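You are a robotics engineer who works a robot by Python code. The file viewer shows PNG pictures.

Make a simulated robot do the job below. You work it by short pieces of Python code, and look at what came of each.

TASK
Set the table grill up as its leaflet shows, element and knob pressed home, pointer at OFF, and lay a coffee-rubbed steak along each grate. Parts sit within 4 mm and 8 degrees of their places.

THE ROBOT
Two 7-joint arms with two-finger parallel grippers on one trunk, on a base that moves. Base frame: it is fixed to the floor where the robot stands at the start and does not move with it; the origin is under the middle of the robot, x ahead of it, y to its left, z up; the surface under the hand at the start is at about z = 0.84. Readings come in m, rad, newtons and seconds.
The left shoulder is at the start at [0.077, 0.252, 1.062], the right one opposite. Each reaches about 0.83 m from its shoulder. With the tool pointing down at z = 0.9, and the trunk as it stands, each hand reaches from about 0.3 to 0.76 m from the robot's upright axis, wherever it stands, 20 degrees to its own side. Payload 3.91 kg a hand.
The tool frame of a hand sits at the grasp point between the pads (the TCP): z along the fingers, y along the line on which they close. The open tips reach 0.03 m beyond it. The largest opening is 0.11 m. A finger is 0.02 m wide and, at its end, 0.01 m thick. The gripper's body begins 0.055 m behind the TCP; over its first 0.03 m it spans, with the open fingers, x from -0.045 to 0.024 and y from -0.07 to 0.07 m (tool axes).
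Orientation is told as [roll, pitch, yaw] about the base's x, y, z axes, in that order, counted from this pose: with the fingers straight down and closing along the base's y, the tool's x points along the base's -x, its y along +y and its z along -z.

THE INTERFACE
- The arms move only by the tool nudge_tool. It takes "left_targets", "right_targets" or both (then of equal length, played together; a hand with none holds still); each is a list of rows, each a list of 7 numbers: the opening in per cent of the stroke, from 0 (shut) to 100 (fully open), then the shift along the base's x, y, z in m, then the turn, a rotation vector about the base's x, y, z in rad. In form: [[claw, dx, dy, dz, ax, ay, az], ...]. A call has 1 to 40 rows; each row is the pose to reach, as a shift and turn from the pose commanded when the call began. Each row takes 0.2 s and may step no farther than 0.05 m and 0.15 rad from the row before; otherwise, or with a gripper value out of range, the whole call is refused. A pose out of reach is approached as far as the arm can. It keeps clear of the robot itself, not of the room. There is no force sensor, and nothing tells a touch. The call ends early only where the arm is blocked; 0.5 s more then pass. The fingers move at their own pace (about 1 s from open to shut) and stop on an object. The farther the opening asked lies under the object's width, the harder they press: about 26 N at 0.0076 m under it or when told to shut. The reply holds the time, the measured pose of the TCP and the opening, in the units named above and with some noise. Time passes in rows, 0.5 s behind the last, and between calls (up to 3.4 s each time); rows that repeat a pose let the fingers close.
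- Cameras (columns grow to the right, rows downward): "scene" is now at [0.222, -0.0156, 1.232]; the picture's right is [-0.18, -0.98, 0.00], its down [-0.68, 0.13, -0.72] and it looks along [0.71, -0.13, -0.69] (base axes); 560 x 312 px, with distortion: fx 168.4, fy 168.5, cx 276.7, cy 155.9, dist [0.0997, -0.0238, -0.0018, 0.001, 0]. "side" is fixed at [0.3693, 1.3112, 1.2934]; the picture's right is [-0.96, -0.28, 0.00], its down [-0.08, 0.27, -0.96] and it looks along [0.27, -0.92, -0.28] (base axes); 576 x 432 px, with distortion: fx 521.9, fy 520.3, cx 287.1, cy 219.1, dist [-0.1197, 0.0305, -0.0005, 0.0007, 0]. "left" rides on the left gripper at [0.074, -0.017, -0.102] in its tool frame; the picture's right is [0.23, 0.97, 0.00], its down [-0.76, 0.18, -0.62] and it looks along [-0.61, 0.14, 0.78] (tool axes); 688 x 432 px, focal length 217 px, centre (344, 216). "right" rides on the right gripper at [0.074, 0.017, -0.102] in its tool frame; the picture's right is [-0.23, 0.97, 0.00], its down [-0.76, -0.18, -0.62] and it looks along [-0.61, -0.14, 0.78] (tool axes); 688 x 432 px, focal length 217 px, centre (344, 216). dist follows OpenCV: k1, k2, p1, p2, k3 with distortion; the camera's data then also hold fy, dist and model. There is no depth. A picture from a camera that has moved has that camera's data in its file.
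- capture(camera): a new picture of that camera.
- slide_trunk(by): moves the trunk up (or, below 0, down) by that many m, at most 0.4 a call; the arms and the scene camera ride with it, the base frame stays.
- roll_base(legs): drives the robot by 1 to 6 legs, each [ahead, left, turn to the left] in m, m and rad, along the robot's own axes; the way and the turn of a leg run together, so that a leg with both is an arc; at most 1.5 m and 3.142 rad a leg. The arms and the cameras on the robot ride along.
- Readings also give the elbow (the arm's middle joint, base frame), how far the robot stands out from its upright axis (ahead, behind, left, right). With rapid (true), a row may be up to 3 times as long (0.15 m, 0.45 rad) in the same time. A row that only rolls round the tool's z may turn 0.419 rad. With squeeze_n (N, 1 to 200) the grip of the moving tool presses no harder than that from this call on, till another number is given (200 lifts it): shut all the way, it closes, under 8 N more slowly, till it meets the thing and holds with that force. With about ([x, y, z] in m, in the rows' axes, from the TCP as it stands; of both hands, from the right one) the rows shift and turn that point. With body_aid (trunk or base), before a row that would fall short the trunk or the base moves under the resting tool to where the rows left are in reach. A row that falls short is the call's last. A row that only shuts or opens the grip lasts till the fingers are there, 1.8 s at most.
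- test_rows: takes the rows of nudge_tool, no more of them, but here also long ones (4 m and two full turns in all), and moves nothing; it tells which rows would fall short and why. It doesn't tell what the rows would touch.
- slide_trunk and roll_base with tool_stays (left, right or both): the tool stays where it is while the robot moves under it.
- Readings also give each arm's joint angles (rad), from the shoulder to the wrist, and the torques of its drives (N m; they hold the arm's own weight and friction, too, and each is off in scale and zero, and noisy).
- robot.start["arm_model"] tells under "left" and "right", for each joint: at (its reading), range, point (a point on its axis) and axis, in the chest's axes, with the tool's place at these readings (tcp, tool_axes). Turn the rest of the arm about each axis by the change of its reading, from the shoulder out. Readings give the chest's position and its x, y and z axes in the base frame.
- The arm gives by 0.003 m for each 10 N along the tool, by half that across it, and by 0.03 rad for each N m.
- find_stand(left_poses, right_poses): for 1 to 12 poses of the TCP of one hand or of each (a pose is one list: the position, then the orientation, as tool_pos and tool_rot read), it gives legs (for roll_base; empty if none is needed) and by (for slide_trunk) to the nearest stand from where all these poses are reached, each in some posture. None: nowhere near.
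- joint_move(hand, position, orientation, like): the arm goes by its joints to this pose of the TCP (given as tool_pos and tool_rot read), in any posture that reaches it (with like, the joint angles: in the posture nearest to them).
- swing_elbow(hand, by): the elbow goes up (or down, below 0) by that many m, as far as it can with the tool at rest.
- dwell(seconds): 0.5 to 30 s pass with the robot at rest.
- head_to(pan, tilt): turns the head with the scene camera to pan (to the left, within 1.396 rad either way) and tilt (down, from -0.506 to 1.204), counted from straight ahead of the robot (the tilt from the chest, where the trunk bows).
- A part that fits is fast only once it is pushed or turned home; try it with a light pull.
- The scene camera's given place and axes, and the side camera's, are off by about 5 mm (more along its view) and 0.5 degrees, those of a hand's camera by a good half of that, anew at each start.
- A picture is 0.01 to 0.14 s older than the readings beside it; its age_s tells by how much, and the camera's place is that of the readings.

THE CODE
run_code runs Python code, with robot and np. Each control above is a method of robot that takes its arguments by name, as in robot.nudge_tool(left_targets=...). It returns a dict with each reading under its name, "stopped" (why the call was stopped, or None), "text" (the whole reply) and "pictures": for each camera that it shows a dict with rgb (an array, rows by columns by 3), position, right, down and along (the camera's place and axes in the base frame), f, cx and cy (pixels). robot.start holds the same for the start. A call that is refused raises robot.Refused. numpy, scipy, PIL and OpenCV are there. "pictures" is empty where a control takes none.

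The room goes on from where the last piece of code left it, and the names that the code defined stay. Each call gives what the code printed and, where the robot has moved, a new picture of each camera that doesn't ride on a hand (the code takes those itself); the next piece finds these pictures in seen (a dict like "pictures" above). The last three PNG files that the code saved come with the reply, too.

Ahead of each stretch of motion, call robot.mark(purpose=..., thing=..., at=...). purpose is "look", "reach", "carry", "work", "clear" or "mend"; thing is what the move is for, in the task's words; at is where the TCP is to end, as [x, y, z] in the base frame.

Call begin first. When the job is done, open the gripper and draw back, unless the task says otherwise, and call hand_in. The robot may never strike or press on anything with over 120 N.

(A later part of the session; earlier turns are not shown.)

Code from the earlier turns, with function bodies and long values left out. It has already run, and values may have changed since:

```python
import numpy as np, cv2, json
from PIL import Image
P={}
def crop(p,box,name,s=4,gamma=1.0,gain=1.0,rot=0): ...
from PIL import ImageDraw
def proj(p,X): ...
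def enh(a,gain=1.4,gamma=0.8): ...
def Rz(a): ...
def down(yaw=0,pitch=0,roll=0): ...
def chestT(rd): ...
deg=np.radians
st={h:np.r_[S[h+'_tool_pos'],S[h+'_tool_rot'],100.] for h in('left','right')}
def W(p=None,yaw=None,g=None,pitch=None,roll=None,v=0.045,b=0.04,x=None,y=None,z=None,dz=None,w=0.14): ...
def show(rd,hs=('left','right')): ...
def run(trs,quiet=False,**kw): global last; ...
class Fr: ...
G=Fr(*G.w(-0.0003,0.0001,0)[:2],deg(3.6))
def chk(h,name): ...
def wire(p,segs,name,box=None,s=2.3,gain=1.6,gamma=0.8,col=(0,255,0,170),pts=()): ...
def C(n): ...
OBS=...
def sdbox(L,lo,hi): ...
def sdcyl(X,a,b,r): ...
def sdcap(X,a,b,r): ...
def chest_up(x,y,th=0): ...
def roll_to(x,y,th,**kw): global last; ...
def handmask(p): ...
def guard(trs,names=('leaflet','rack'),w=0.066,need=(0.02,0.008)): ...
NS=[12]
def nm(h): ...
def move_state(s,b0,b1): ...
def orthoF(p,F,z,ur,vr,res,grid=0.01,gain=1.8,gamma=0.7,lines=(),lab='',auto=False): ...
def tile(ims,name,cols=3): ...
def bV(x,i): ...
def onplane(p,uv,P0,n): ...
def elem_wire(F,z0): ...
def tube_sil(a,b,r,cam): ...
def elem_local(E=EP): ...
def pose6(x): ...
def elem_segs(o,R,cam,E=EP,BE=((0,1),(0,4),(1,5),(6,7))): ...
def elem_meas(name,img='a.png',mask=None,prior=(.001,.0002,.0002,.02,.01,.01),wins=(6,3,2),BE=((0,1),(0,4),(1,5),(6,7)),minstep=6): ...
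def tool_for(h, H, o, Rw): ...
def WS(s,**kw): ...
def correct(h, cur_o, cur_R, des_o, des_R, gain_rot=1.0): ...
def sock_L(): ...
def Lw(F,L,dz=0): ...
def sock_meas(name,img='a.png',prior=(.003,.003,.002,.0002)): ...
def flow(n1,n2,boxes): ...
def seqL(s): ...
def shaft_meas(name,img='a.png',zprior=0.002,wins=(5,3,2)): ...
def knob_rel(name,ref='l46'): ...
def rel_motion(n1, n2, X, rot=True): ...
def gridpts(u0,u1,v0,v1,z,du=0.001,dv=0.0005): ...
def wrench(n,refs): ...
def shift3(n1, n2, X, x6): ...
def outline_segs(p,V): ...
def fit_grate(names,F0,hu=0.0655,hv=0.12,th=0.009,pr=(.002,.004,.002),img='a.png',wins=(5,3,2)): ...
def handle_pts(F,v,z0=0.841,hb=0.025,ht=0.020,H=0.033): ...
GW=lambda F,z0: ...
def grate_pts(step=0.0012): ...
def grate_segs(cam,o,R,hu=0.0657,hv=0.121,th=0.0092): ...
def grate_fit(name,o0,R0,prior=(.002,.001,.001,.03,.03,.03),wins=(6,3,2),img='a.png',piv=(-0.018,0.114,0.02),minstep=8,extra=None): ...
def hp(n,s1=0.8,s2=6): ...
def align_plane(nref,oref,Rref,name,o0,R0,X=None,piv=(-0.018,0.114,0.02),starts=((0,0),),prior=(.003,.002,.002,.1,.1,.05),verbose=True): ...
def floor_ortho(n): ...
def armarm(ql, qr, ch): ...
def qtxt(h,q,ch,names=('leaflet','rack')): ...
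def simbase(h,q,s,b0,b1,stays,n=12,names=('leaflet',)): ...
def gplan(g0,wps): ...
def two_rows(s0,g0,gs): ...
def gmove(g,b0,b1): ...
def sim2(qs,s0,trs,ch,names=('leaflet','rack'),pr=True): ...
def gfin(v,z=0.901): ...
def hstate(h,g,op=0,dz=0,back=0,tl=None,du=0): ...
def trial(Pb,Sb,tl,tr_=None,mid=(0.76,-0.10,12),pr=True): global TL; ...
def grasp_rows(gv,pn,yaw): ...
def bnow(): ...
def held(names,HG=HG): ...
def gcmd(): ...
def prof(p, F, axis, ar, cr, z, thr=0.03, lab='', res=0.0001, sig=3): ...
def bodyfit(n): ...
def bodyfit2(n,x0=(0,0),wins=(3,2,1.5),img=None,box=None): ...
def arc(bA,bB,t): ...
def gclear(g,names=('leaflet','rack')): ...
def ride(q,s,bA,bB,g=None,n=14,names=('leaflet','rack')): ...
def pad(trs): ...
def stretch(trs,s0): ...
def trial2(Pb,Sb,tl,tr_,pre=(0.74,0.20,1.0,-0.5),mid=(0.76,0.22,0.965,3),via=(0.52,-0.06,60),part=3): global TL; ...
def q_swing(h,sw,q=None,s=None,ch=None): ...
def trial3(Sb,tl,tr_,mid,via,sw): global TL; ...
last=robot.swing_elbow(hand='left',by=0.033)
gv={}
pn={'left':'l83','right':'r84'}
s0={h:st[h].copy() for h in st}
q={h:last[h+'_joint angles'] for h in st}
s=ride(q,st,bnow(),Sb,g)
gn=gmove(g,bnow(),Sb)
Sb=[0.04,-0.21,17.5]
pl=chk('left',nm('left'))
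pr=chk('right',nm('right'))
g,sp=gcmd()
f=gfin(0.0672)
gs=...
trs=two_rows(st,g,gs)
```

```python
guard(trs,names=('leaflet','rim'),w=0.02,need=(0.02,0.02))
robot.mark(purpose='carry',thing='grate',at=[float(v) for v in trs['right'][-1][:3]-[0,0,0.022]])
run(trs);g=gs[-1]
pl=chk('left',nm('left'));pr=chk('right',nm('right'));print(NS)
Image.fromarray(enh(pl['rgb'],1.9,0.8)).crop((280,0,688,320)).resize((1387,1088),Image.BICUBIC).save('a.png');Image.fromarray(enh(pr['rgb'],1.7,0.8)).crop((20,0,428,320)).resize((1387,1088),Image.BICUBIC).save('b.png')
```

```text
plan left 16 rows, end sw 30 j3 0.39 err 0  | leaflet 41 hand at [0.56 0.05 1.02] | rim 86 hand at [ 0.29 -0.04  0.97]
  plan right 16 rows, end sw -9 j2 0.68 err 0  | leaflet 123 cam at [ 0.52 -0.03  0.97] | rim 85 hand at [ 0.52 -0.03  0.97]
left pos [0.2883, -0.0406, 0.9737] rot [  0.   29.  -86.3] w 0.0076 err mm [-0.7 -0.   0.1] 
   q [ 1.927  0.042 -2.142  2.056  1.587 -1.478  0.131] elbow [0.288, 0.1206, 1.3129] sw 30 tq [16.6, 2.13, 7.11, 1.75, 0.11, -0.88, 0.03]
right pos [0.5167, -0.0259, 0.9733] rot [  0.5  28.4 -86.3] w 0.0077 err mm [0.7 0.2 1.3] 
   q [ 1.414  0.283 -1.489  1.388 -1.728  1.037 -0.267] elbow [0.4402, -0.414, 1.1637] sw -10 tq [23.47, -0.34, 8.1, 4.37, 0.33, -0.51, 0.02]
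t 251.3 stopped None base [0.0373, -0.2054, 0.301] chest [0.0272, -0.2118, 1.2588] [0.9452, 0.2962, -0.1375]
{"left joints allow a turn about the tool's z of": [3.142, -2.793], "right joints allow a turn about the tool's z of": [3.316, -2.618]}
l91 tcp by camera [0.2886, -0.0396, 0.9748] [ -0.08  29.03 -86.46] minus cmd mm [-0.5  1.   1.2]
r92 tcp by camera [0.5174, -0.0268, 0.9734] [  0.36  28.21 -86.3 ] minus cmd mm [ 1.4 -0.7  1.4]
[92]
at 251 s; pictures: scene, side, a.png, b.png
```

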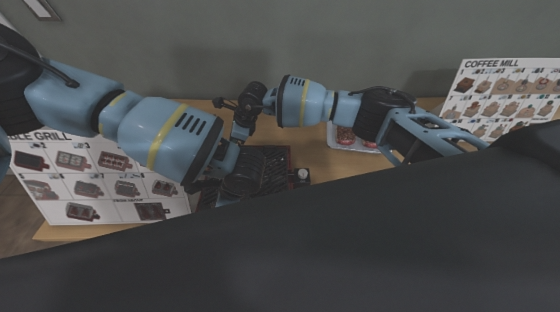

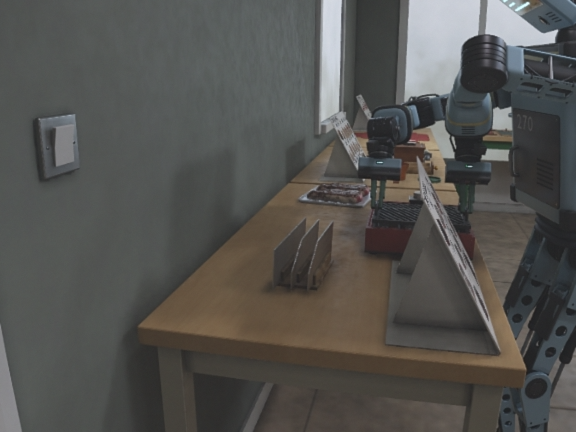

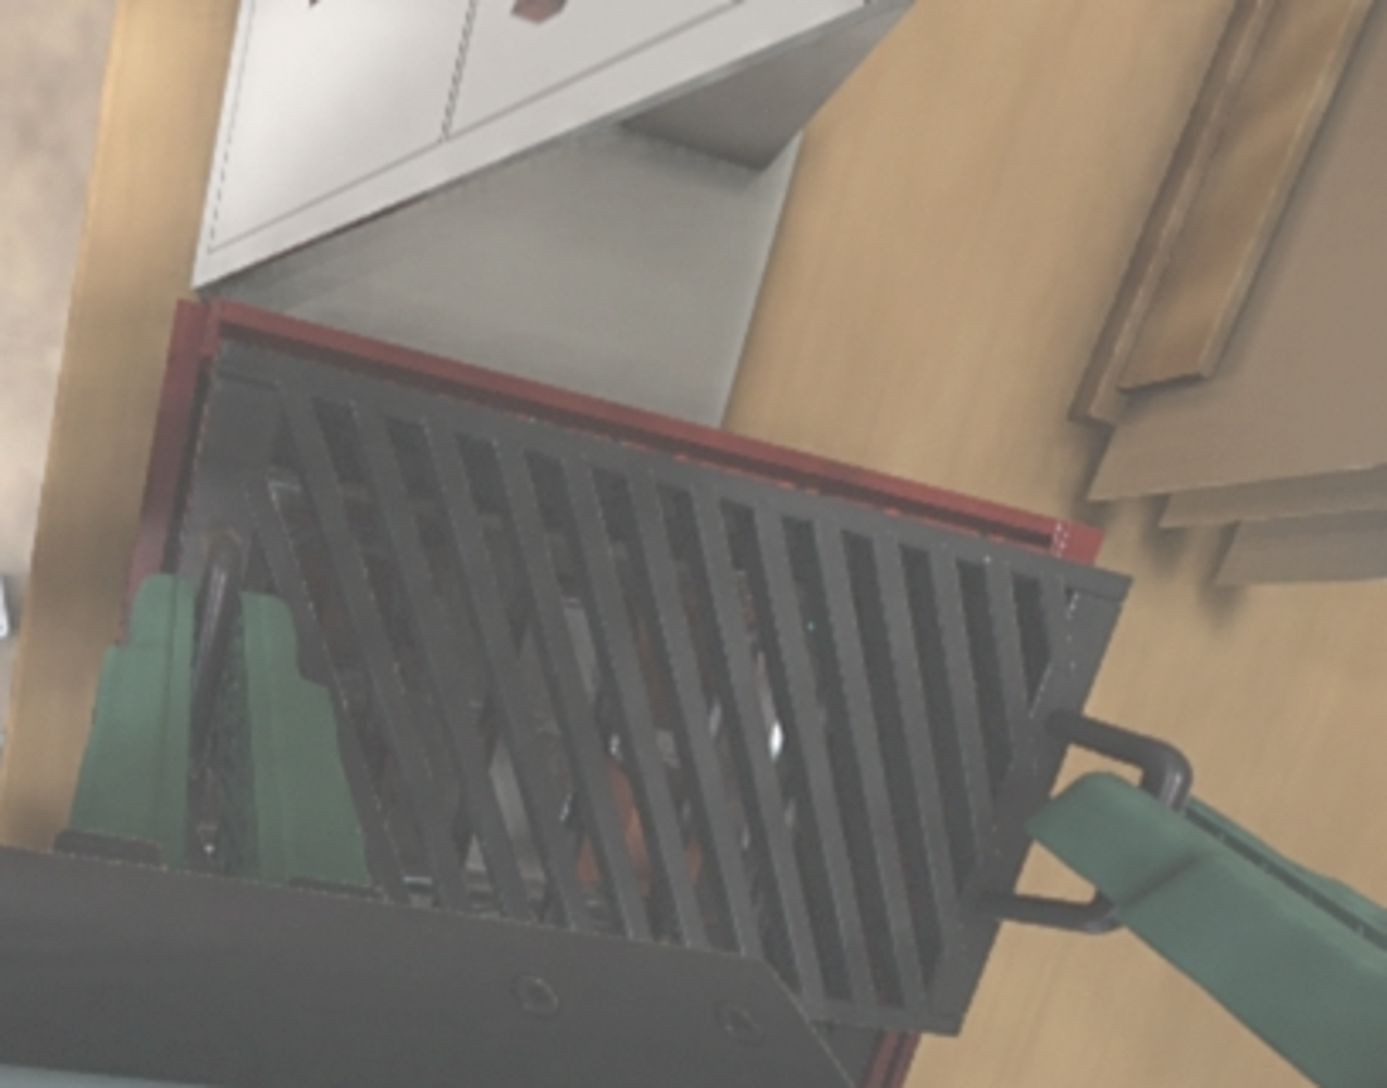

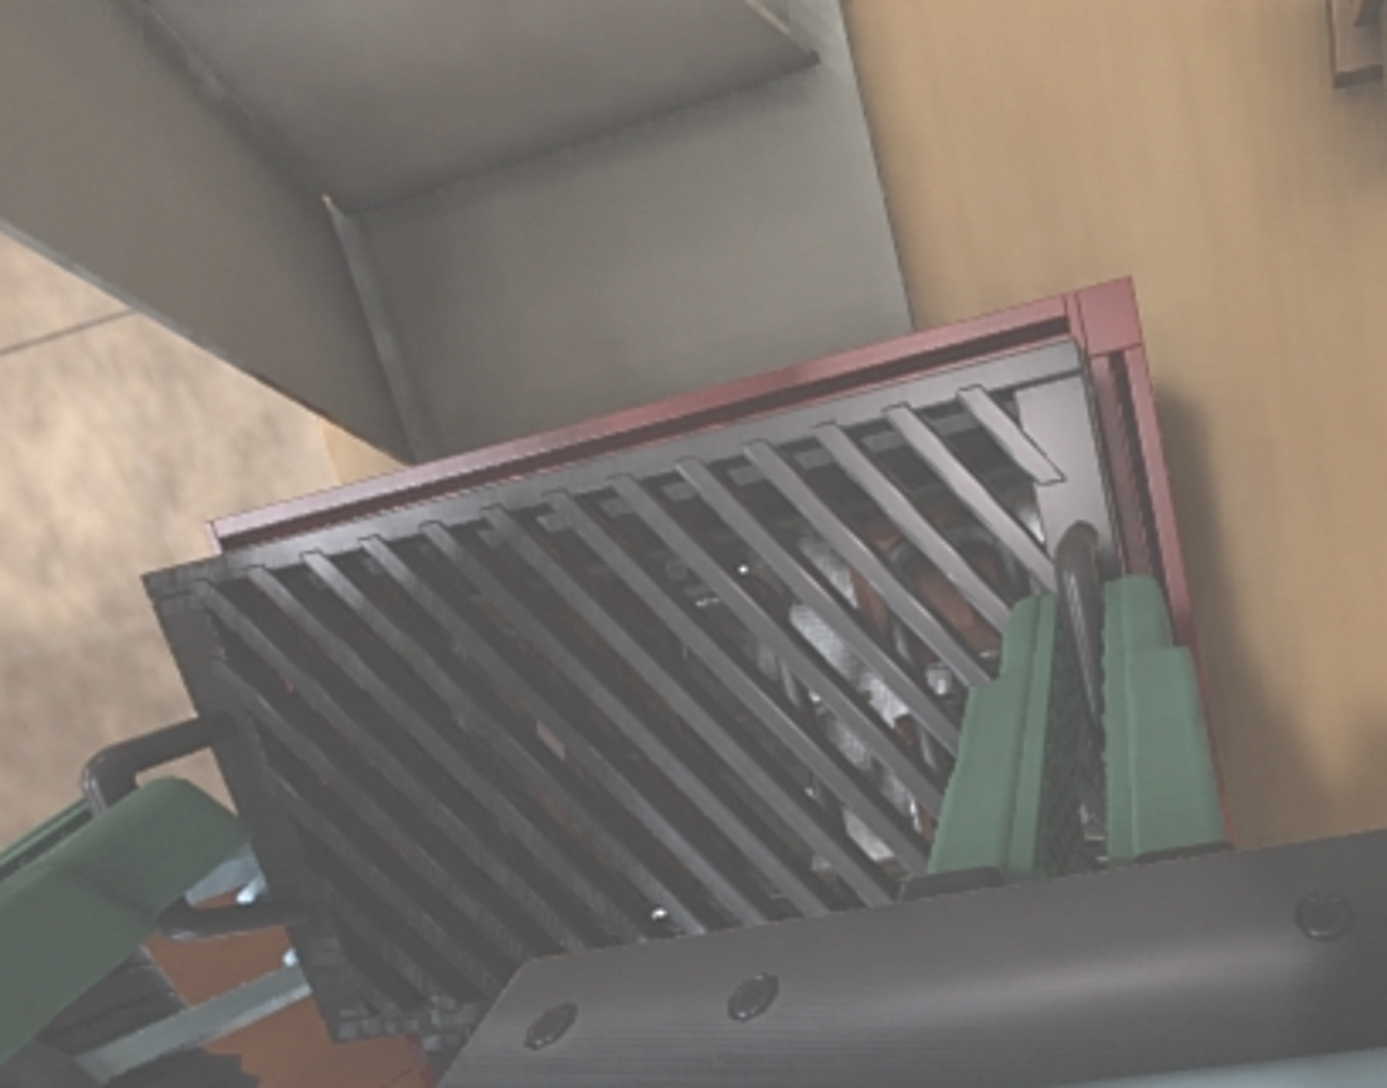

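```python
for n,h in(('l91','left'),('r92','right')):
    p=C(n);print(n,'camera',(G.l(p['position'])*1000).round(1));zt=0.936;zr=0.9165
    if h=='left':
        prof(p,G,'v',(0.10,0.128),(-0.136,-0.11),zr-0.007,lab='front wall',thr=.1);prof(p,G,'v',(0.10,0.128),(-0.13,-0.11),zt,lab='grate front end',thr=.1)
        prof(p,G,'v',(0.1435,0.1465),(0.125,0.142),zr,lab='back rim corner',thr=.1);prof(p,G,'v',(0.105,0.128),(0.115,0.13),zt,lab='grate back end',thr=.1)
    else:
        prof(p,G,'v',(0.10,0.128),(0.115,0.14),zr,lab='back rim',thr=.1);prof(p,G,'v',(0.10,0.128),(0.112,0.128),zt,lab='grate back end',thr=.1)
        prof(p,G,'v',(0.1435,0.1465),(-0.13,-0.115),zr,lab='left rim front end',thr=.1);prof(p,G,'v',(0.105,0.128),(-0.13,-0.11),zt,lab='grate front end',thr=.1)
    for ar in((-0.11,-0.07),(-0.02,0.02),(0.07,0.10)): prof(p,G,'u',ar,(0.135,0.153),zr,lab='left rim %s'%(ar,),thr=.1);prof(p,G,'u',ar,(0.122,0.138),zt,lab='   grate left edge',thr=.07)
a=orthoF(C('l91'),G,0.936,(-0.140,-0.095),(0.09,0.16),0.0001,grid=0.005,gain=2.4,lab='l91')
b=orthoF(C('r92'),G,0.936,(0.10,0.145),(0.09,0.16),0.0001,grid=0.005,gain=1.8,lab='r92')
c=orthoF(C('l91'),G,0.936,(0.085,0.13),(0.09,0.16),0.0001,grid=0.005,gain=2.4,lab='l91')
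d=orthoF(C('r92'),G,0.936,(-0.130,-0.085),(0.09,0.16),0.0001,grid=0.005,gain=2.2,lab='r92')
tile([b,c,a,d],'a.png',2)
```

```text
l91 camera [-129.4   76.  1101.1]
   front wall -131.7(-0.36) -123.8(-0.15) -120.9(+0.30)
   grate front end -124.6(-0.18) -122.1(+0.31)
   back rim corner 134.2(+0.24)
   grate back end 119.4(+0.47)
   left rim (-0.11, -0.07) 140.9(-0.16) 144.7(+0.25) 149.1(+0.40)
      grate left edge 127.0(+0.08) 134.0(-0.17) 137.4(+0.26)
   left rim (-0.02, 0.02) 141.3(-0.27) 145.0(+0.27) 149.4(+0.36)
      grate left edge 127.2(+0.12) 134.4(-0.31) 137.5(+0.26)
   left rim (0.07, 0.1) 141.6(-0.32) 145.2(+0.34) 149.7(+0.41)
      grate left edge 127.4(+0.13) 133.2(+0.14) 134.7(-0.26) 137.6(+0.16)
r92 camera [ 132.9   75.4 1097.9]
   back rim 120.8(-0.76) 122.5(-0.35) 123.7(+0.36) 128.5(-0.31) 131.4(+0.90) 132.8(-0.11) 135.7(-0.39)
   grate back end 122.1(-0.76) 123.6(-0.33) 124.7(+0.44) 127.5(-0.13)
   left rim front end -118.6(+0.11) -116.8(-0.42) -115.6(+0.39)
   grate front end -114.5(-0.76)
   left rim (-0.11, -0.07) 137.4(-0.70) 140.3(-0.13) 141.8(+1.27) 145.9(-0.27) 146.9(+0.18)
      grate left edge 124.9(+0.37) 127.1(+0.16) 130.0(-0.15) 131.1(+0.29) 134.8(+0.56)
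   left rim (-0.02, 0.02) 136.5(-0.12) 138.3(-0.55) 141.9(+0.78) 143.3(-0.11) 146.4(-0.30)
      grate left edge 124.5(+0.32) 125.7(-0.10) 126.8(+0.18) 129.9(-0.14) 131.6(-0.62) 134.7(+0.98) 136.0(-0.12)
   left rim (0.07, 0.1) 136.3(-0.43) 137.2(+0.21) 138.3(-0.97) 142.1(+1.06) 146.2(-0.32)
      grate left edge 124.5(+0.57) 125.7(-0.12) 126.5(+0.18) 129.8(-0.42) 130.6(+0.16) 131.6(-0.99) 135.0(+1.10) 136.4(-0.09)
at 251 s; pictures: a.png
```

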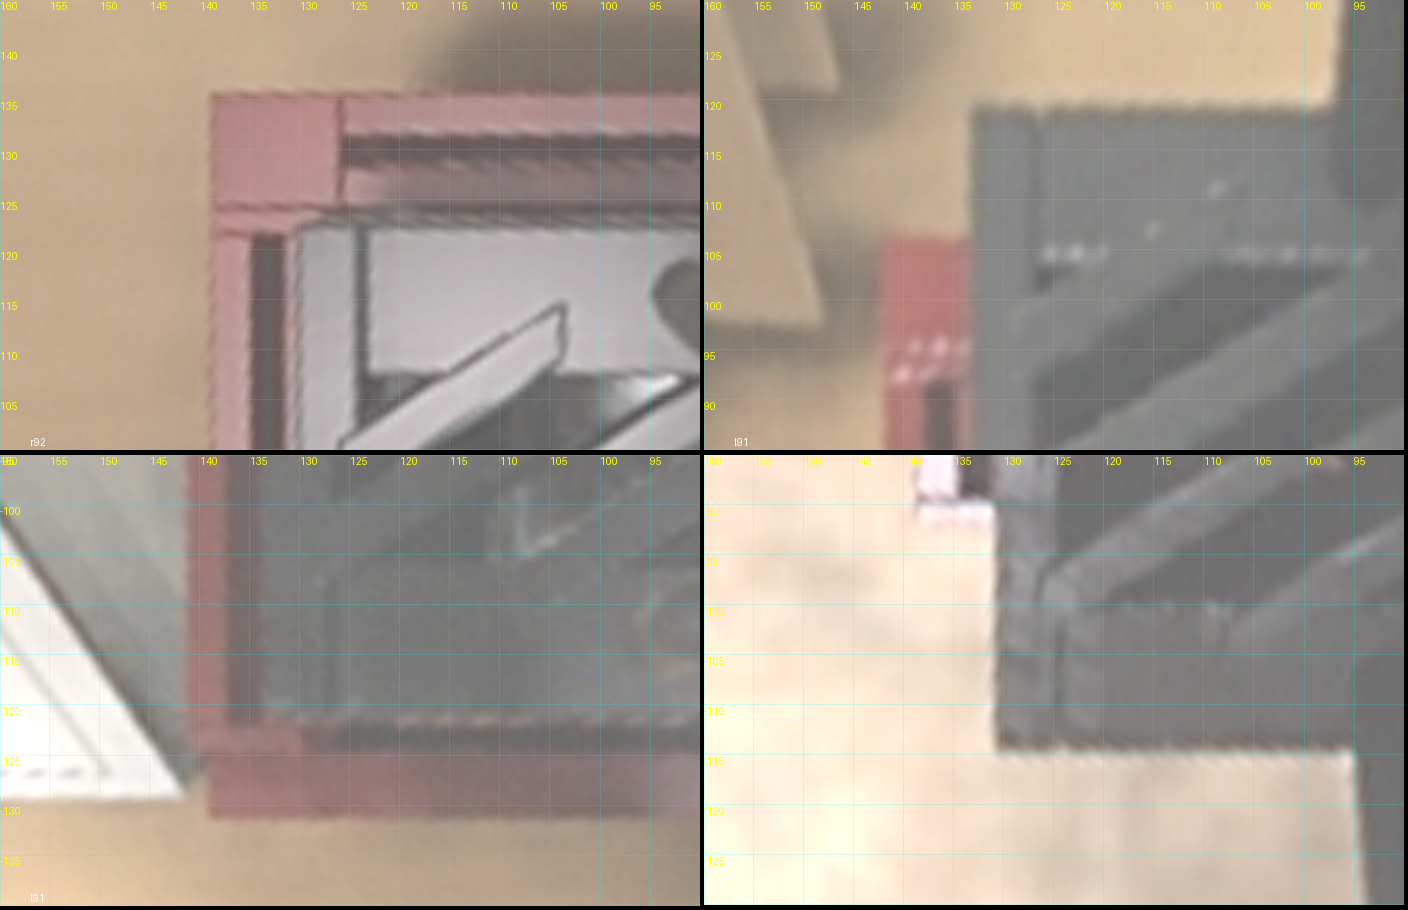

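```python
dv=Rz(G.a)@np.array([-0.0004,0.0008,0]);gs=gplan(g,[W(g[:3]+dv+[0,0,-0.005],yaw=g[3]+deg(0.22),v=0.006,b=0.002),W(g[:3]+dv+[0,0,-0.0235],v=0.007)])
trs=two_rows(st,g,gs);robot.mark(purpose='carry',thing='grate',at=[float(v) for v in trs['right'][-1][:3]]);run(trs);g=gs[-1]
pl=chk('left',nm('left'));pr=chk('right',nm('right'));print(NS)
tile([Image.fromarray(enh(pl['rgb'],2.2,0.8)).crop((280,40,688,330)).resize((816,580),Image.BICUBIC),Image.fromarray(enh(pr['rgb'],1.7,0.8)).crop((0,40,408,330)).resize((816,580),Image.BICUBIC)],'b.png',2)
a=orthoF(C('l93'),G,0.913,(-0.140,-0.095),(0.09,0.16),0.0001,grid=0.005,gain=2.6,lab='l93')
b=orthoF(C('r94'),G,0.912,(0.10,0.145),(0.09,0.16),0.0001,grid=0.005,gain=1.8,lab='r94')
c=orthoF(C('l93'),G,0.913,(0.10,0.145),(-0.035,0.035),0.0001,grid=0.005,gain=2.6,lab='l93')
d=orthoF(C('r94'),G,0.912,(-0.140,-0.095),(-0.035,0.035),0.0001,grid=0.005,gain=2.2,lab='r94')
tile([b,c,a,d],'a.png',2)
```

```text
left pos [0.2884, -0.0404, 0.9537] rot [ -0.2  28.9 -86.2] w 0.0077 err mm [-0.2 -0.2  3.6] 
   q [ 1.881  0.03  -2.173  2.026  1.546 -1.459  0.14 ] elbow [0.2887, 0.1175, 1.3008] sw 29 tq [13.83, 1.51, 5.92, 1.3, -0.25, -0.04, 0.08]
right pos [0.5152, -0.0247, 0.9524] rot [  0.3  28.1 -86.2] w 0.0076 err mm [-0.3  0.2  3.9] 
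   q [ 1.382  0.267 -1.501  1.349 -1.74   1.011 -0.295] elbow [0.4385, -0.4098, 1.1526] sw -10 tq [20.17, -0.99, 7.16, 3.23, 0.34, -0.37, -0.01]
t 252.5 stopped None base [0.0373, -0.2054, 0.301] chest [0.0274, -0.2117, 1.2602] [0.9454, 0.2963, -0.1359]
{"left joints allow a turn about the tool's z of": [3.142, -2.793], "right joints allow a turn about the tool's z of": [3.316, -2.618]}
l93 tcp by camera [0.2883, -0.0396, 0.9536] [ -0.21  29.04 -86.16] minus cmd mm [-0.3  0.6  3.4]
r94 tcp by camera [0.516, -0.0242, 0.9532] [  0.25  28.19 -86.12] minus cmd mm [0.5 0.6 4.7]
[94]
at 253 s; pictures: scene, side, b.png, a.png
```

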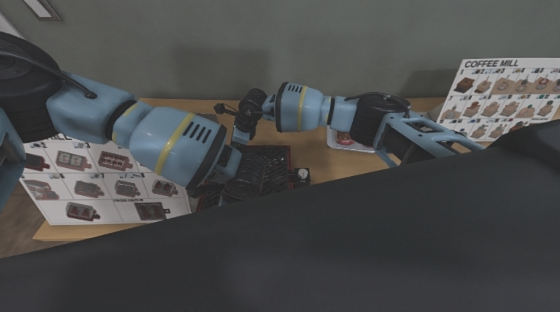

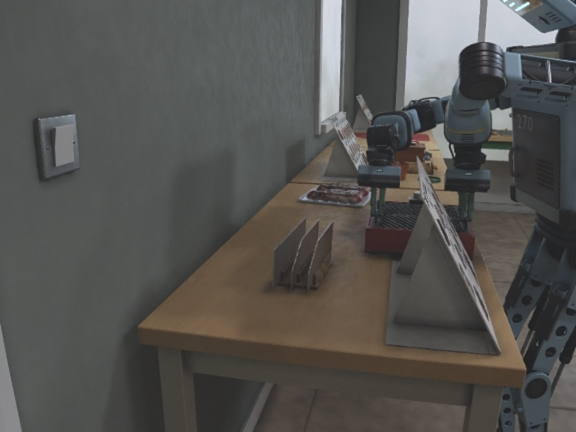

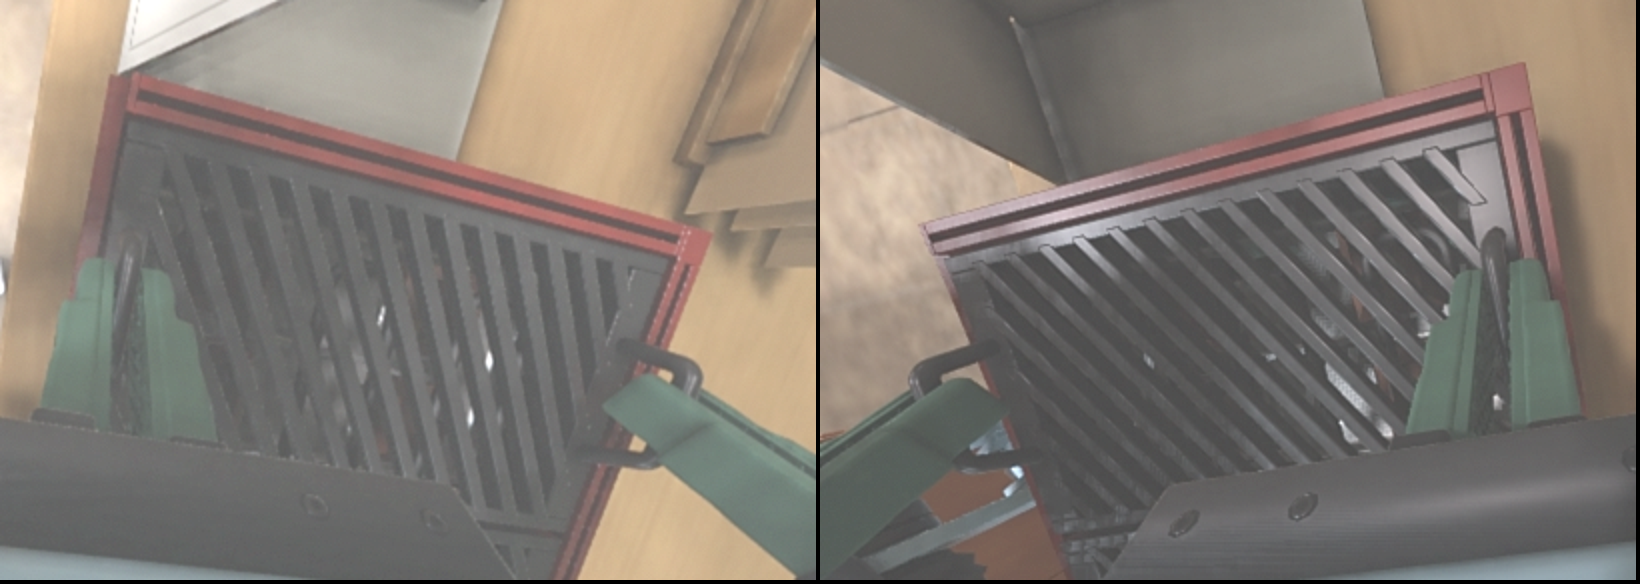

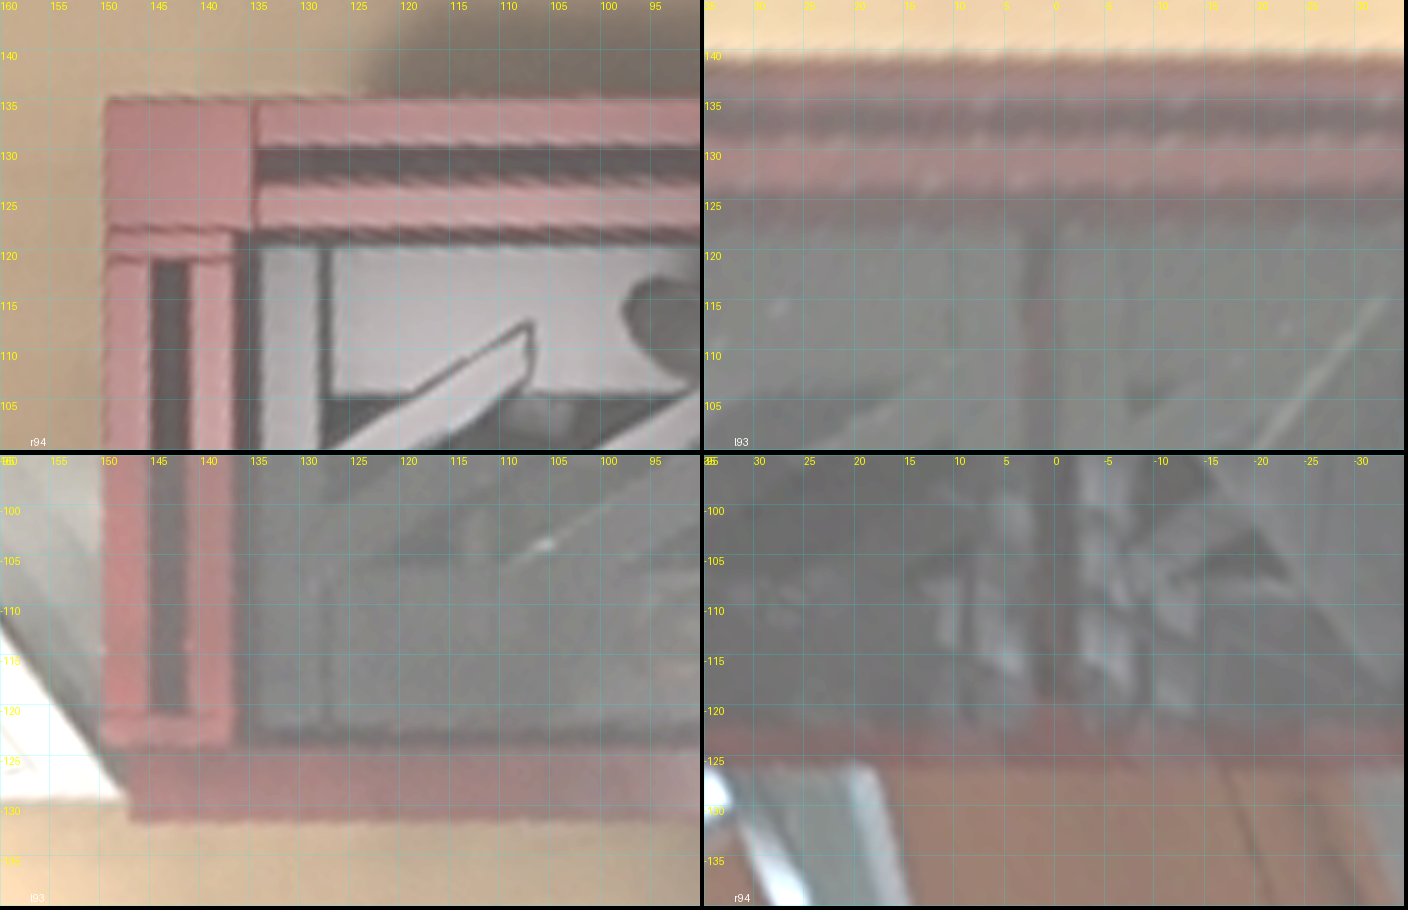

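```python
def shield_poly(x,y,a,L,H,z0,Ls=0,Hf=0):
    F=Fr(x,y,a)  # plate in the v-z plane, slope at +v
    if Ls: return F.w(np.zeros(6),np.array([-L/2,-L/2,L/2-Ls,L/2,L/2,-L/2]),z0+np.array([0,H,H,Hf,0,0]))
    return F.w(np.zeros(5),np.array([-L/2,-L/2,L/2,L/2,-L/2]),z0+np.array([0,H,H,0,0]))
SH0=[shield_poly(0.608,0.219,0,0.238,0.091,0.846,0.07,0.04),shield_poly(0.645,0.219,0,0.238,0.091,0.846,0.07,0.04),shield_poly(0.681,0.218,0,0.266,0.091,0.846)]
wire(C('l89'),SH0,'a.png',(70,0,370,200),4.5,gain=1.7,col=(0,255,0,110))
wire(C('l71'),SH0,'b.png',(0,60,300,280),4.5,gain=1.7,col=(0,255,0,110))
wire(C('r82'),SH0,'c.png',(150,170,420,300),5,gain=1.7,col=(0,255,0,110))
```

```text
at 253 s; pictures: a.png, b.png, c.png
```

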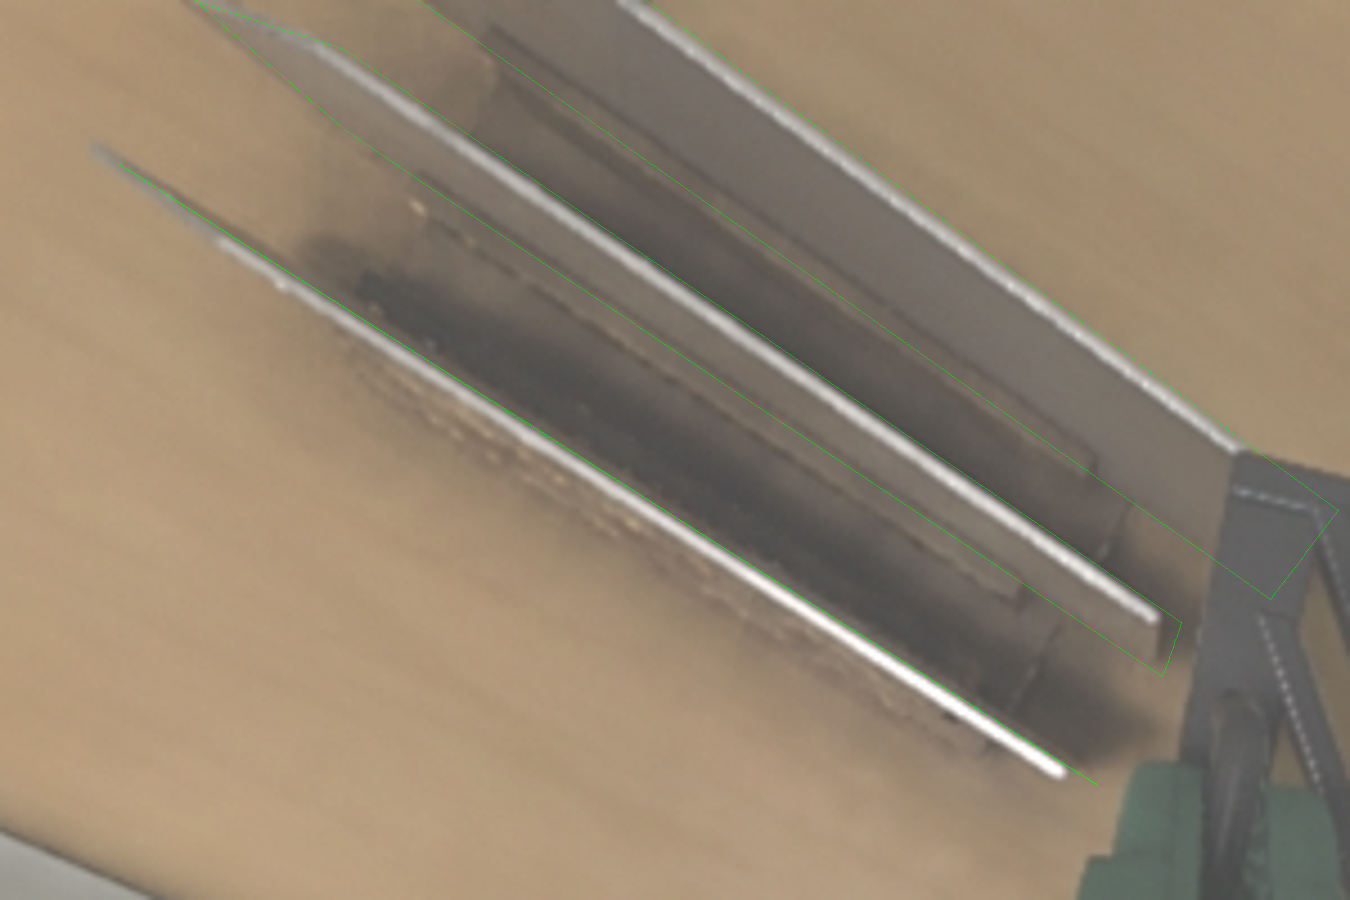

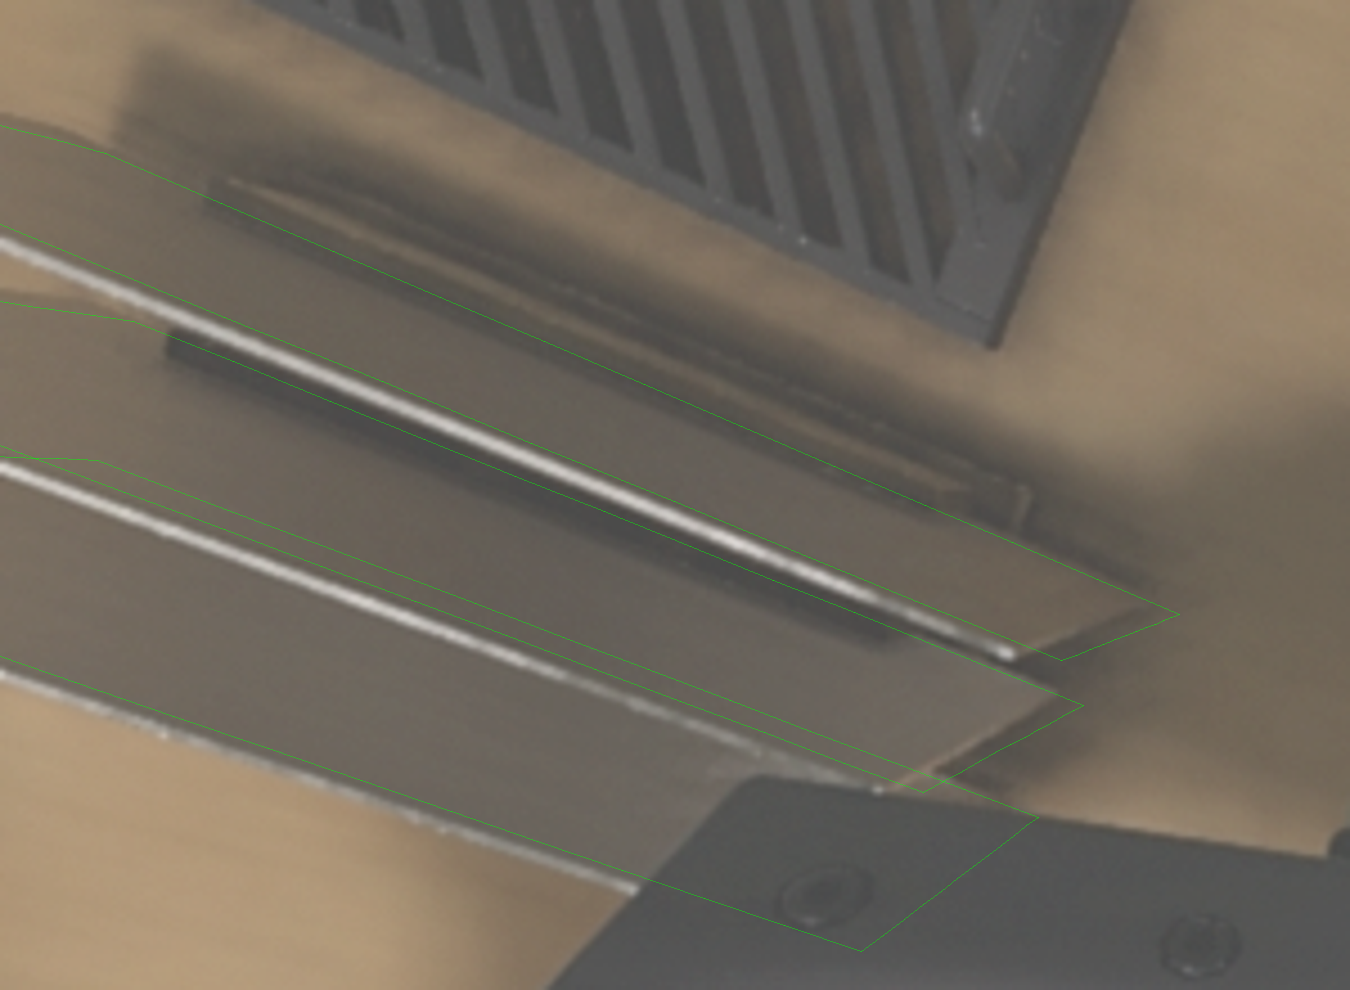

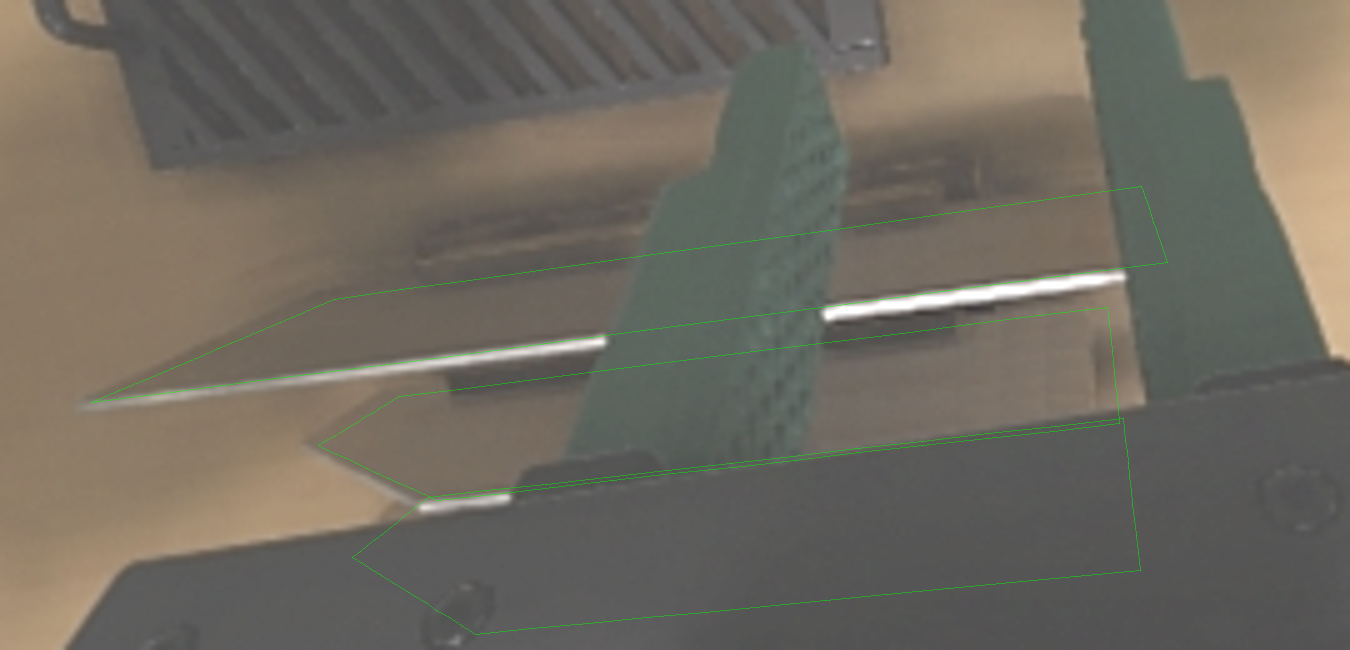

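```python
def orthoV(p,F,u,vr,zr,res,gain=1.8,lab='',grid=0.01,lines=()):
    vs=np.arange(vr[1],vr[0],-res);zs=np.arange(zr[1],zr[0],-res);Z,V=np.meshgrid(zs,vs,indexing='ij')
    uv=np.nan_to_num(proj(p,F.w(np.full_like(V,u),V,Z)),nan=-100).astype(np.float32);a=enh(cv2.remap(p['rgb'],uv[...,0],uv[...,1],cv2.INTER_CUBIC),gain,0.8)
    im=Image.fromarray(a);d=ImageDraw.Draw(im,'RGBA');f=lambda v,z:((vr[1]-v)/res,(zr[1]-z)/res)
    for z in np.arange(np.ceil(zr[0]/grid)*grid,zr[1],grid): d.line([f(vr[0],z),f(vr[1],z)],fill=(0,255,255,40));d.text(f(vr[1],z),'%.0f'%(z*1000),fill=(255,255,0,255))
    for v in np.arange(np.ceil(vr[0]/grid)*grid,vr[1],grid): d.line([f(v,zr[0]),f(v,zr[1])],fill=(0,255,255,40));d.text(f(v,zr[1]),'%.0f'%(v*1000),fill=(255,255,0,255))
    for L in lines: d.line([f(*q) for q in L],fill=(0,255,0,150))
    d.text((30,im.height-14),lab,fill=(255,255,255,255));return im
c=[]
for n,p in P.items():
    if p.get('cam') in('left','right'):
        pc=C(n);uv=proj(pc,SH0[0][:5]);m=handmask(pc);ok=np.isfinite(uv).all(1)&(uv[:,0]>2)&(uv[:,0]<686)&(uv[:,1]>2)&(uv[:,1]<430);k=sum(m[int(b),int(a)] for (a,b),o in zip(uv,ok) if o)
        if k>=3: c.append((n,int(k),pc['position'].round(2).tolist()))
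print(c)
```

```text
[('left0', 4, [0.36, 0.3, 1.3]), ('right0', 5, [0.34, -0.12, 1.27]), ('l1', 5, [0.36, 0.3, 1.49]), ('l2', 5, [0.57, 0.19, 1.49]), ('l3', 5, [0.5, 0.14, 1.34]), ('l22', 4, [0.5, 0.03, 0.98]), ('l32', 5, [0.48, 0.13, 1.2]), ('r45', 5, [0.39, -0.67, 1.18]), ('r66', 5, [0.65, -0.54, 1.18]), ('r74', 3, [0.67, -0.21, 1.13]), ('r80', 3, [0.66, -0.22, 1.17]), ('l89', 5, [0.61, 0.09, 1.14]), ('r90', 4, [0.71, -0.15, 1.14])]
at 253 s; pictures: none, as the robot has not moved
```

```python
F0=Fr(0.6068,0,0)
tile([orthoV(C(n),F0,0,(0.07,0.38),(0.83,0.955),0.00022,lab=n,gain=1.7) for n in('l22','l32')],'a.png',1)
tile([orthoV(C(n),F0,0,(0.07,0.38),(0.83,0.955),0.00022,lab=n,gain=1.7) for n in('l93','l16')],'b.png',1)
```

```text
at 253 s; pictures: a.png, b.png
```

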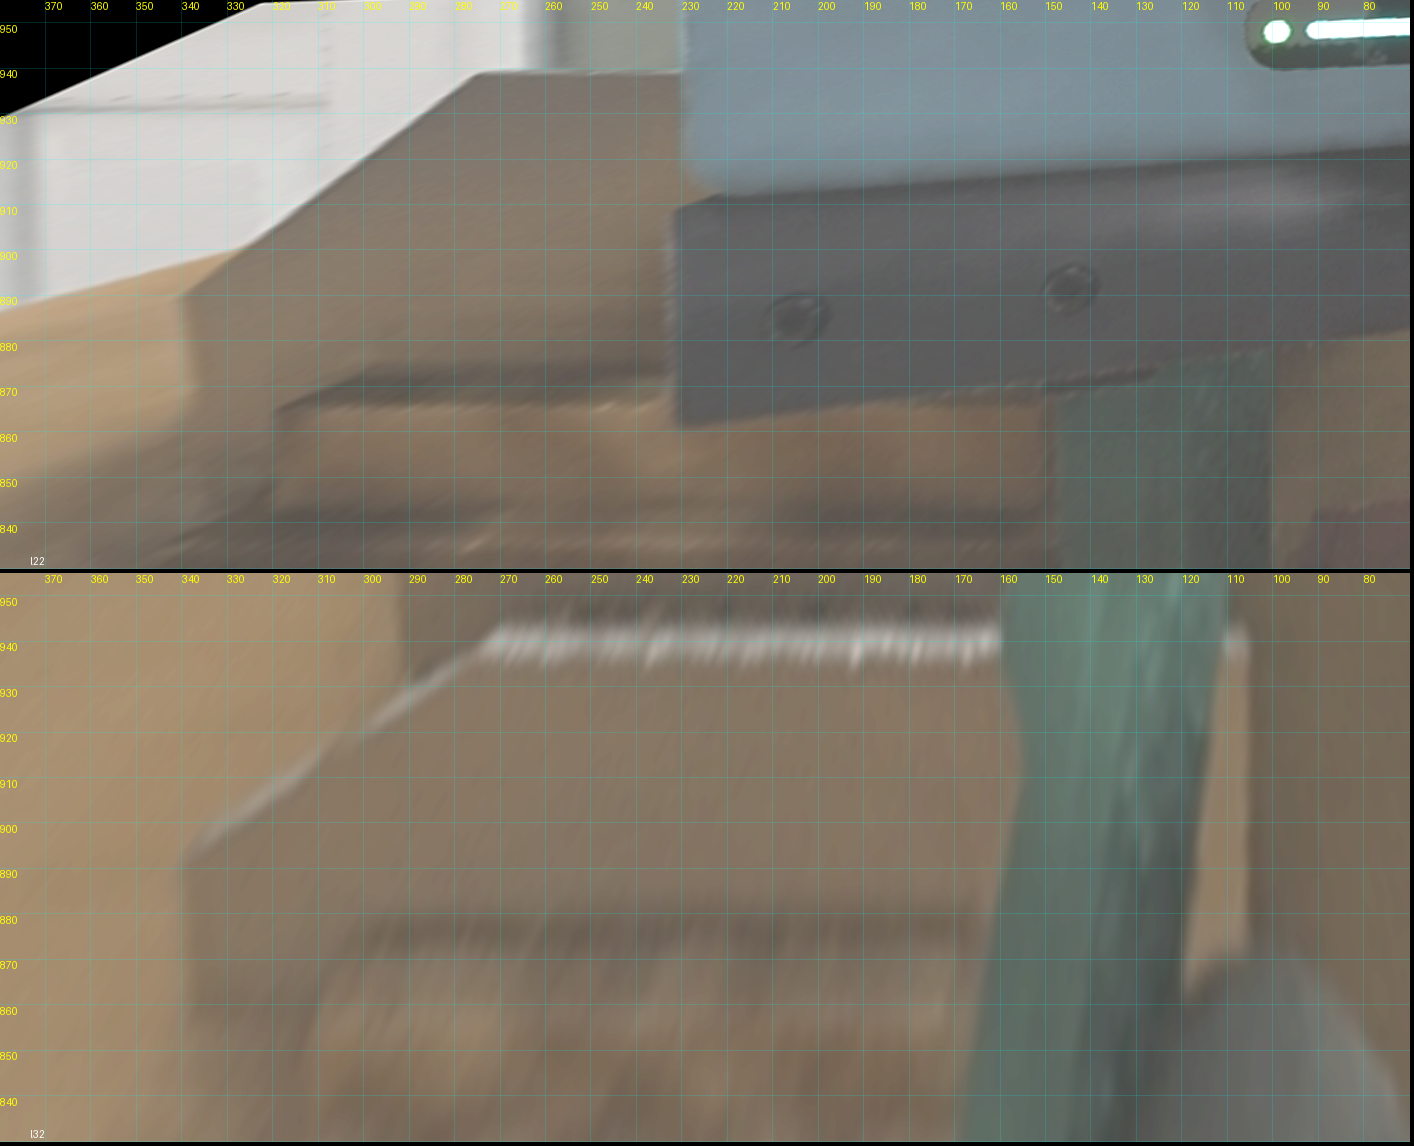

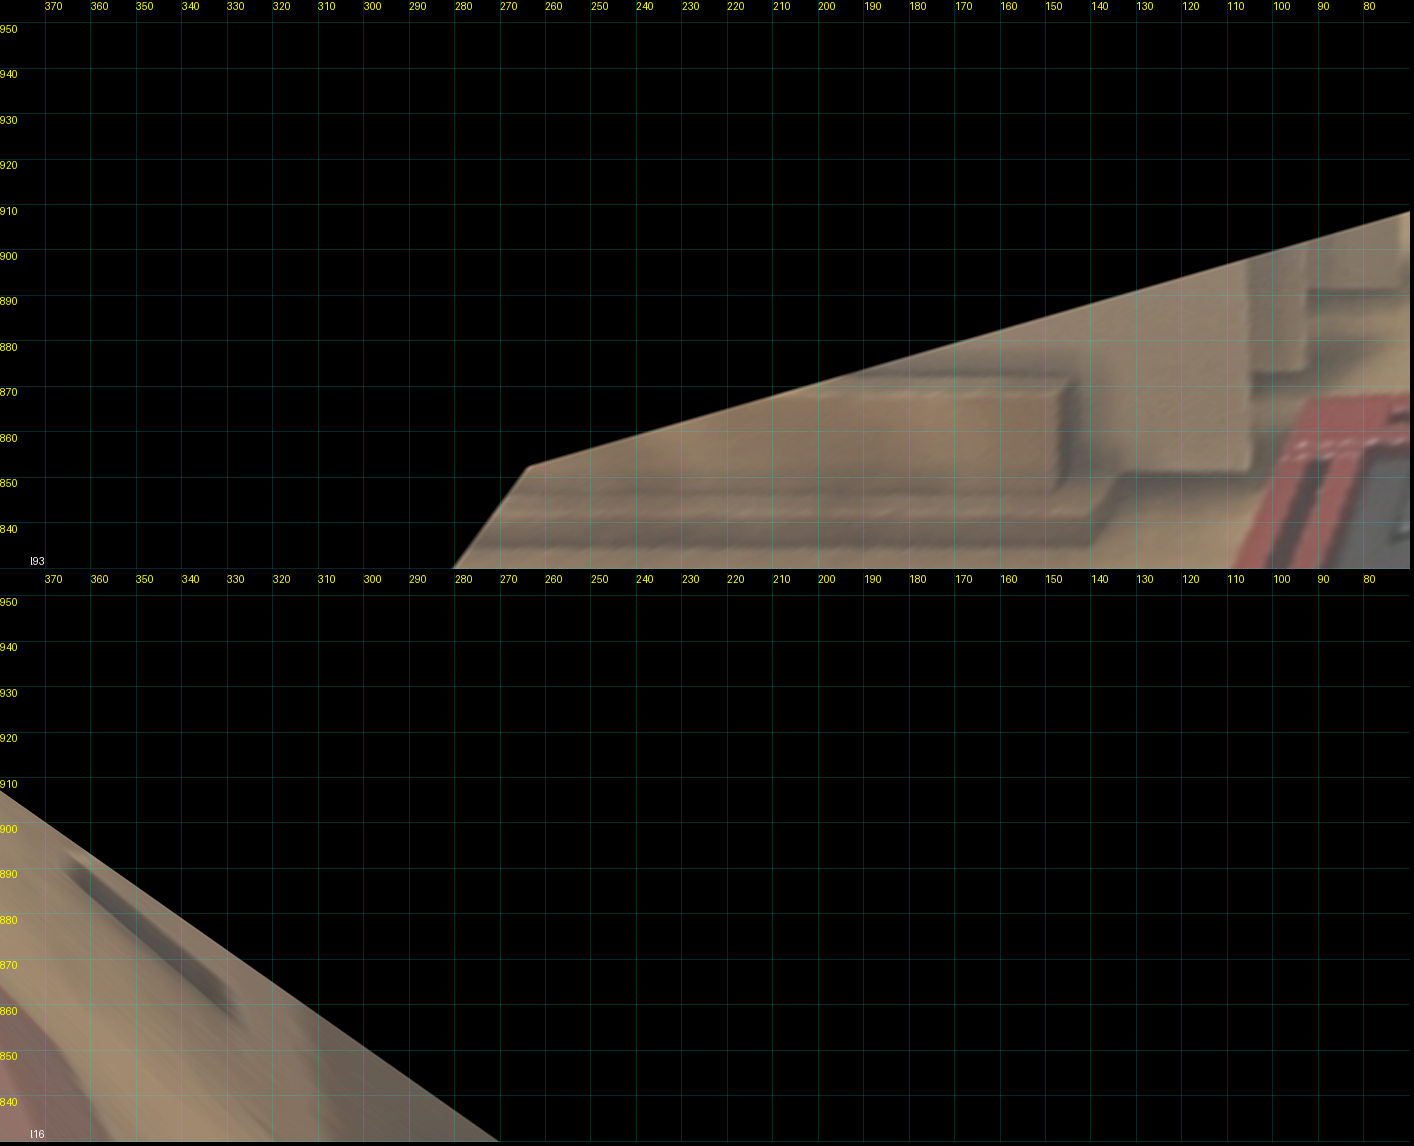

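```python
def handclear(h,t,R,X,w=0.022):
    L=(X-t)@R;sy=1 if h=='right' else -1
    d={'hand':np.minimum(np.minimum(sdbox(L,(-0.027,-0.07,-0.115),(0.027,0.07,-0.055)),sdbox(L,(-0.045,-0.022,-0.115),(0,0.022,-0.055))),sdcyl(X,t-R[:,2]*0.11,t-R[:,2]*0.22,0.042)),'cam':sdcap(L,np.array([0.03,0,-0.125]),np.array([0.083,0.02*sy,-0.113]),0.025),
       'finger':sdbox(np.c_[L[:,0],np.abs(L[:,1]),L[:,2]],(-0.011,w/2,-0.055),(0.011,w/2+0.016,0.03))}
    k=min(d,key=lambda k:d[k].min());return d[k].min(),k
for h,flip in(('left',0),('right',0),('right',1)):
    for tl in(0,15,25,35):
        o=''
        for u in(0.015,0.03,0.045,0.06):
            R=down(G.a-np.pi*flip,deg(tl)*(-1 if flip else 1));c=min(handclear(h,G.w(u,0.141,z),R,OBS['leaflet']) for z in(0.987,1.0,1.012));o+=' u%.0f: %.0f %s |'%(u*1000,c[0]*1000,c[1])
        print(h,'flip' if flip else '    ',tl,o)
X=OBS['leaflet'];print(np.unique(X[X[:,0]>0.425].round(3),axis=0)[:40].tolist())
crop(P['s9'],(0,115,180,225),'a.png',7,gain=1.3,gamma=0.9)
```

```text
left      0  u15: -26 hand | u30: -19 hand | u45: -4 hand | u60: 9 hand |
left      15  u15: -10 hand | u30: 5 hand | u45: 18 cam | u60: 23 cam |
left      25  u15: 6 hand | u30: 19 hand | u45: 26 cam | u60: 32 cam |
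left      35  u15: 18 hand | u30: 29 cam | u45: 36 cam | u60: 43 cam |
right      0  u15: -26 hand | u30: -19 hand | u45: -4 hand | u60: 4 cam |
right      15  u15: -10 hand | u30: 5 hand | u45: 1 cam | u60: -3 cam |
right      25  u15: 4 cam | u30: 1 cam | u45: -1 cam | u60: 1 cam |
right      35  u15: 1 cam | u30: 2 cam | u45: 8 cam | u60: 19 cam |
right flip 0  u15: -26 hand | u30: -19 hand | u45: -4 hand | u60: 9 hand |
right flip 15  u15: -10 hand | u30: 5 hand | u45: 12 hand | u60: 20 hand |
right flip 25  u15: 6 hand | u30: 12 hand | u45: 19 hand | u60: 31 hand |
right flip 35  u15: 12 hand | u30: 18 hand | u45: 29 hand | u60: 41 hand |
[[0.426, 0.17, 0.864], [0.426, 0.17, 0.895], [0.429, 0.17, 0.853], [0.43, 0.17, 0.884], [0.432, 0.17, 0.843], [0.433, 0.171, 0.874], [0.437, 0.171, 0.864], [0.441, 0.171, 0.853], [0.444, 0.171, 0.843]]
at 253 s; pictures: a.png
```

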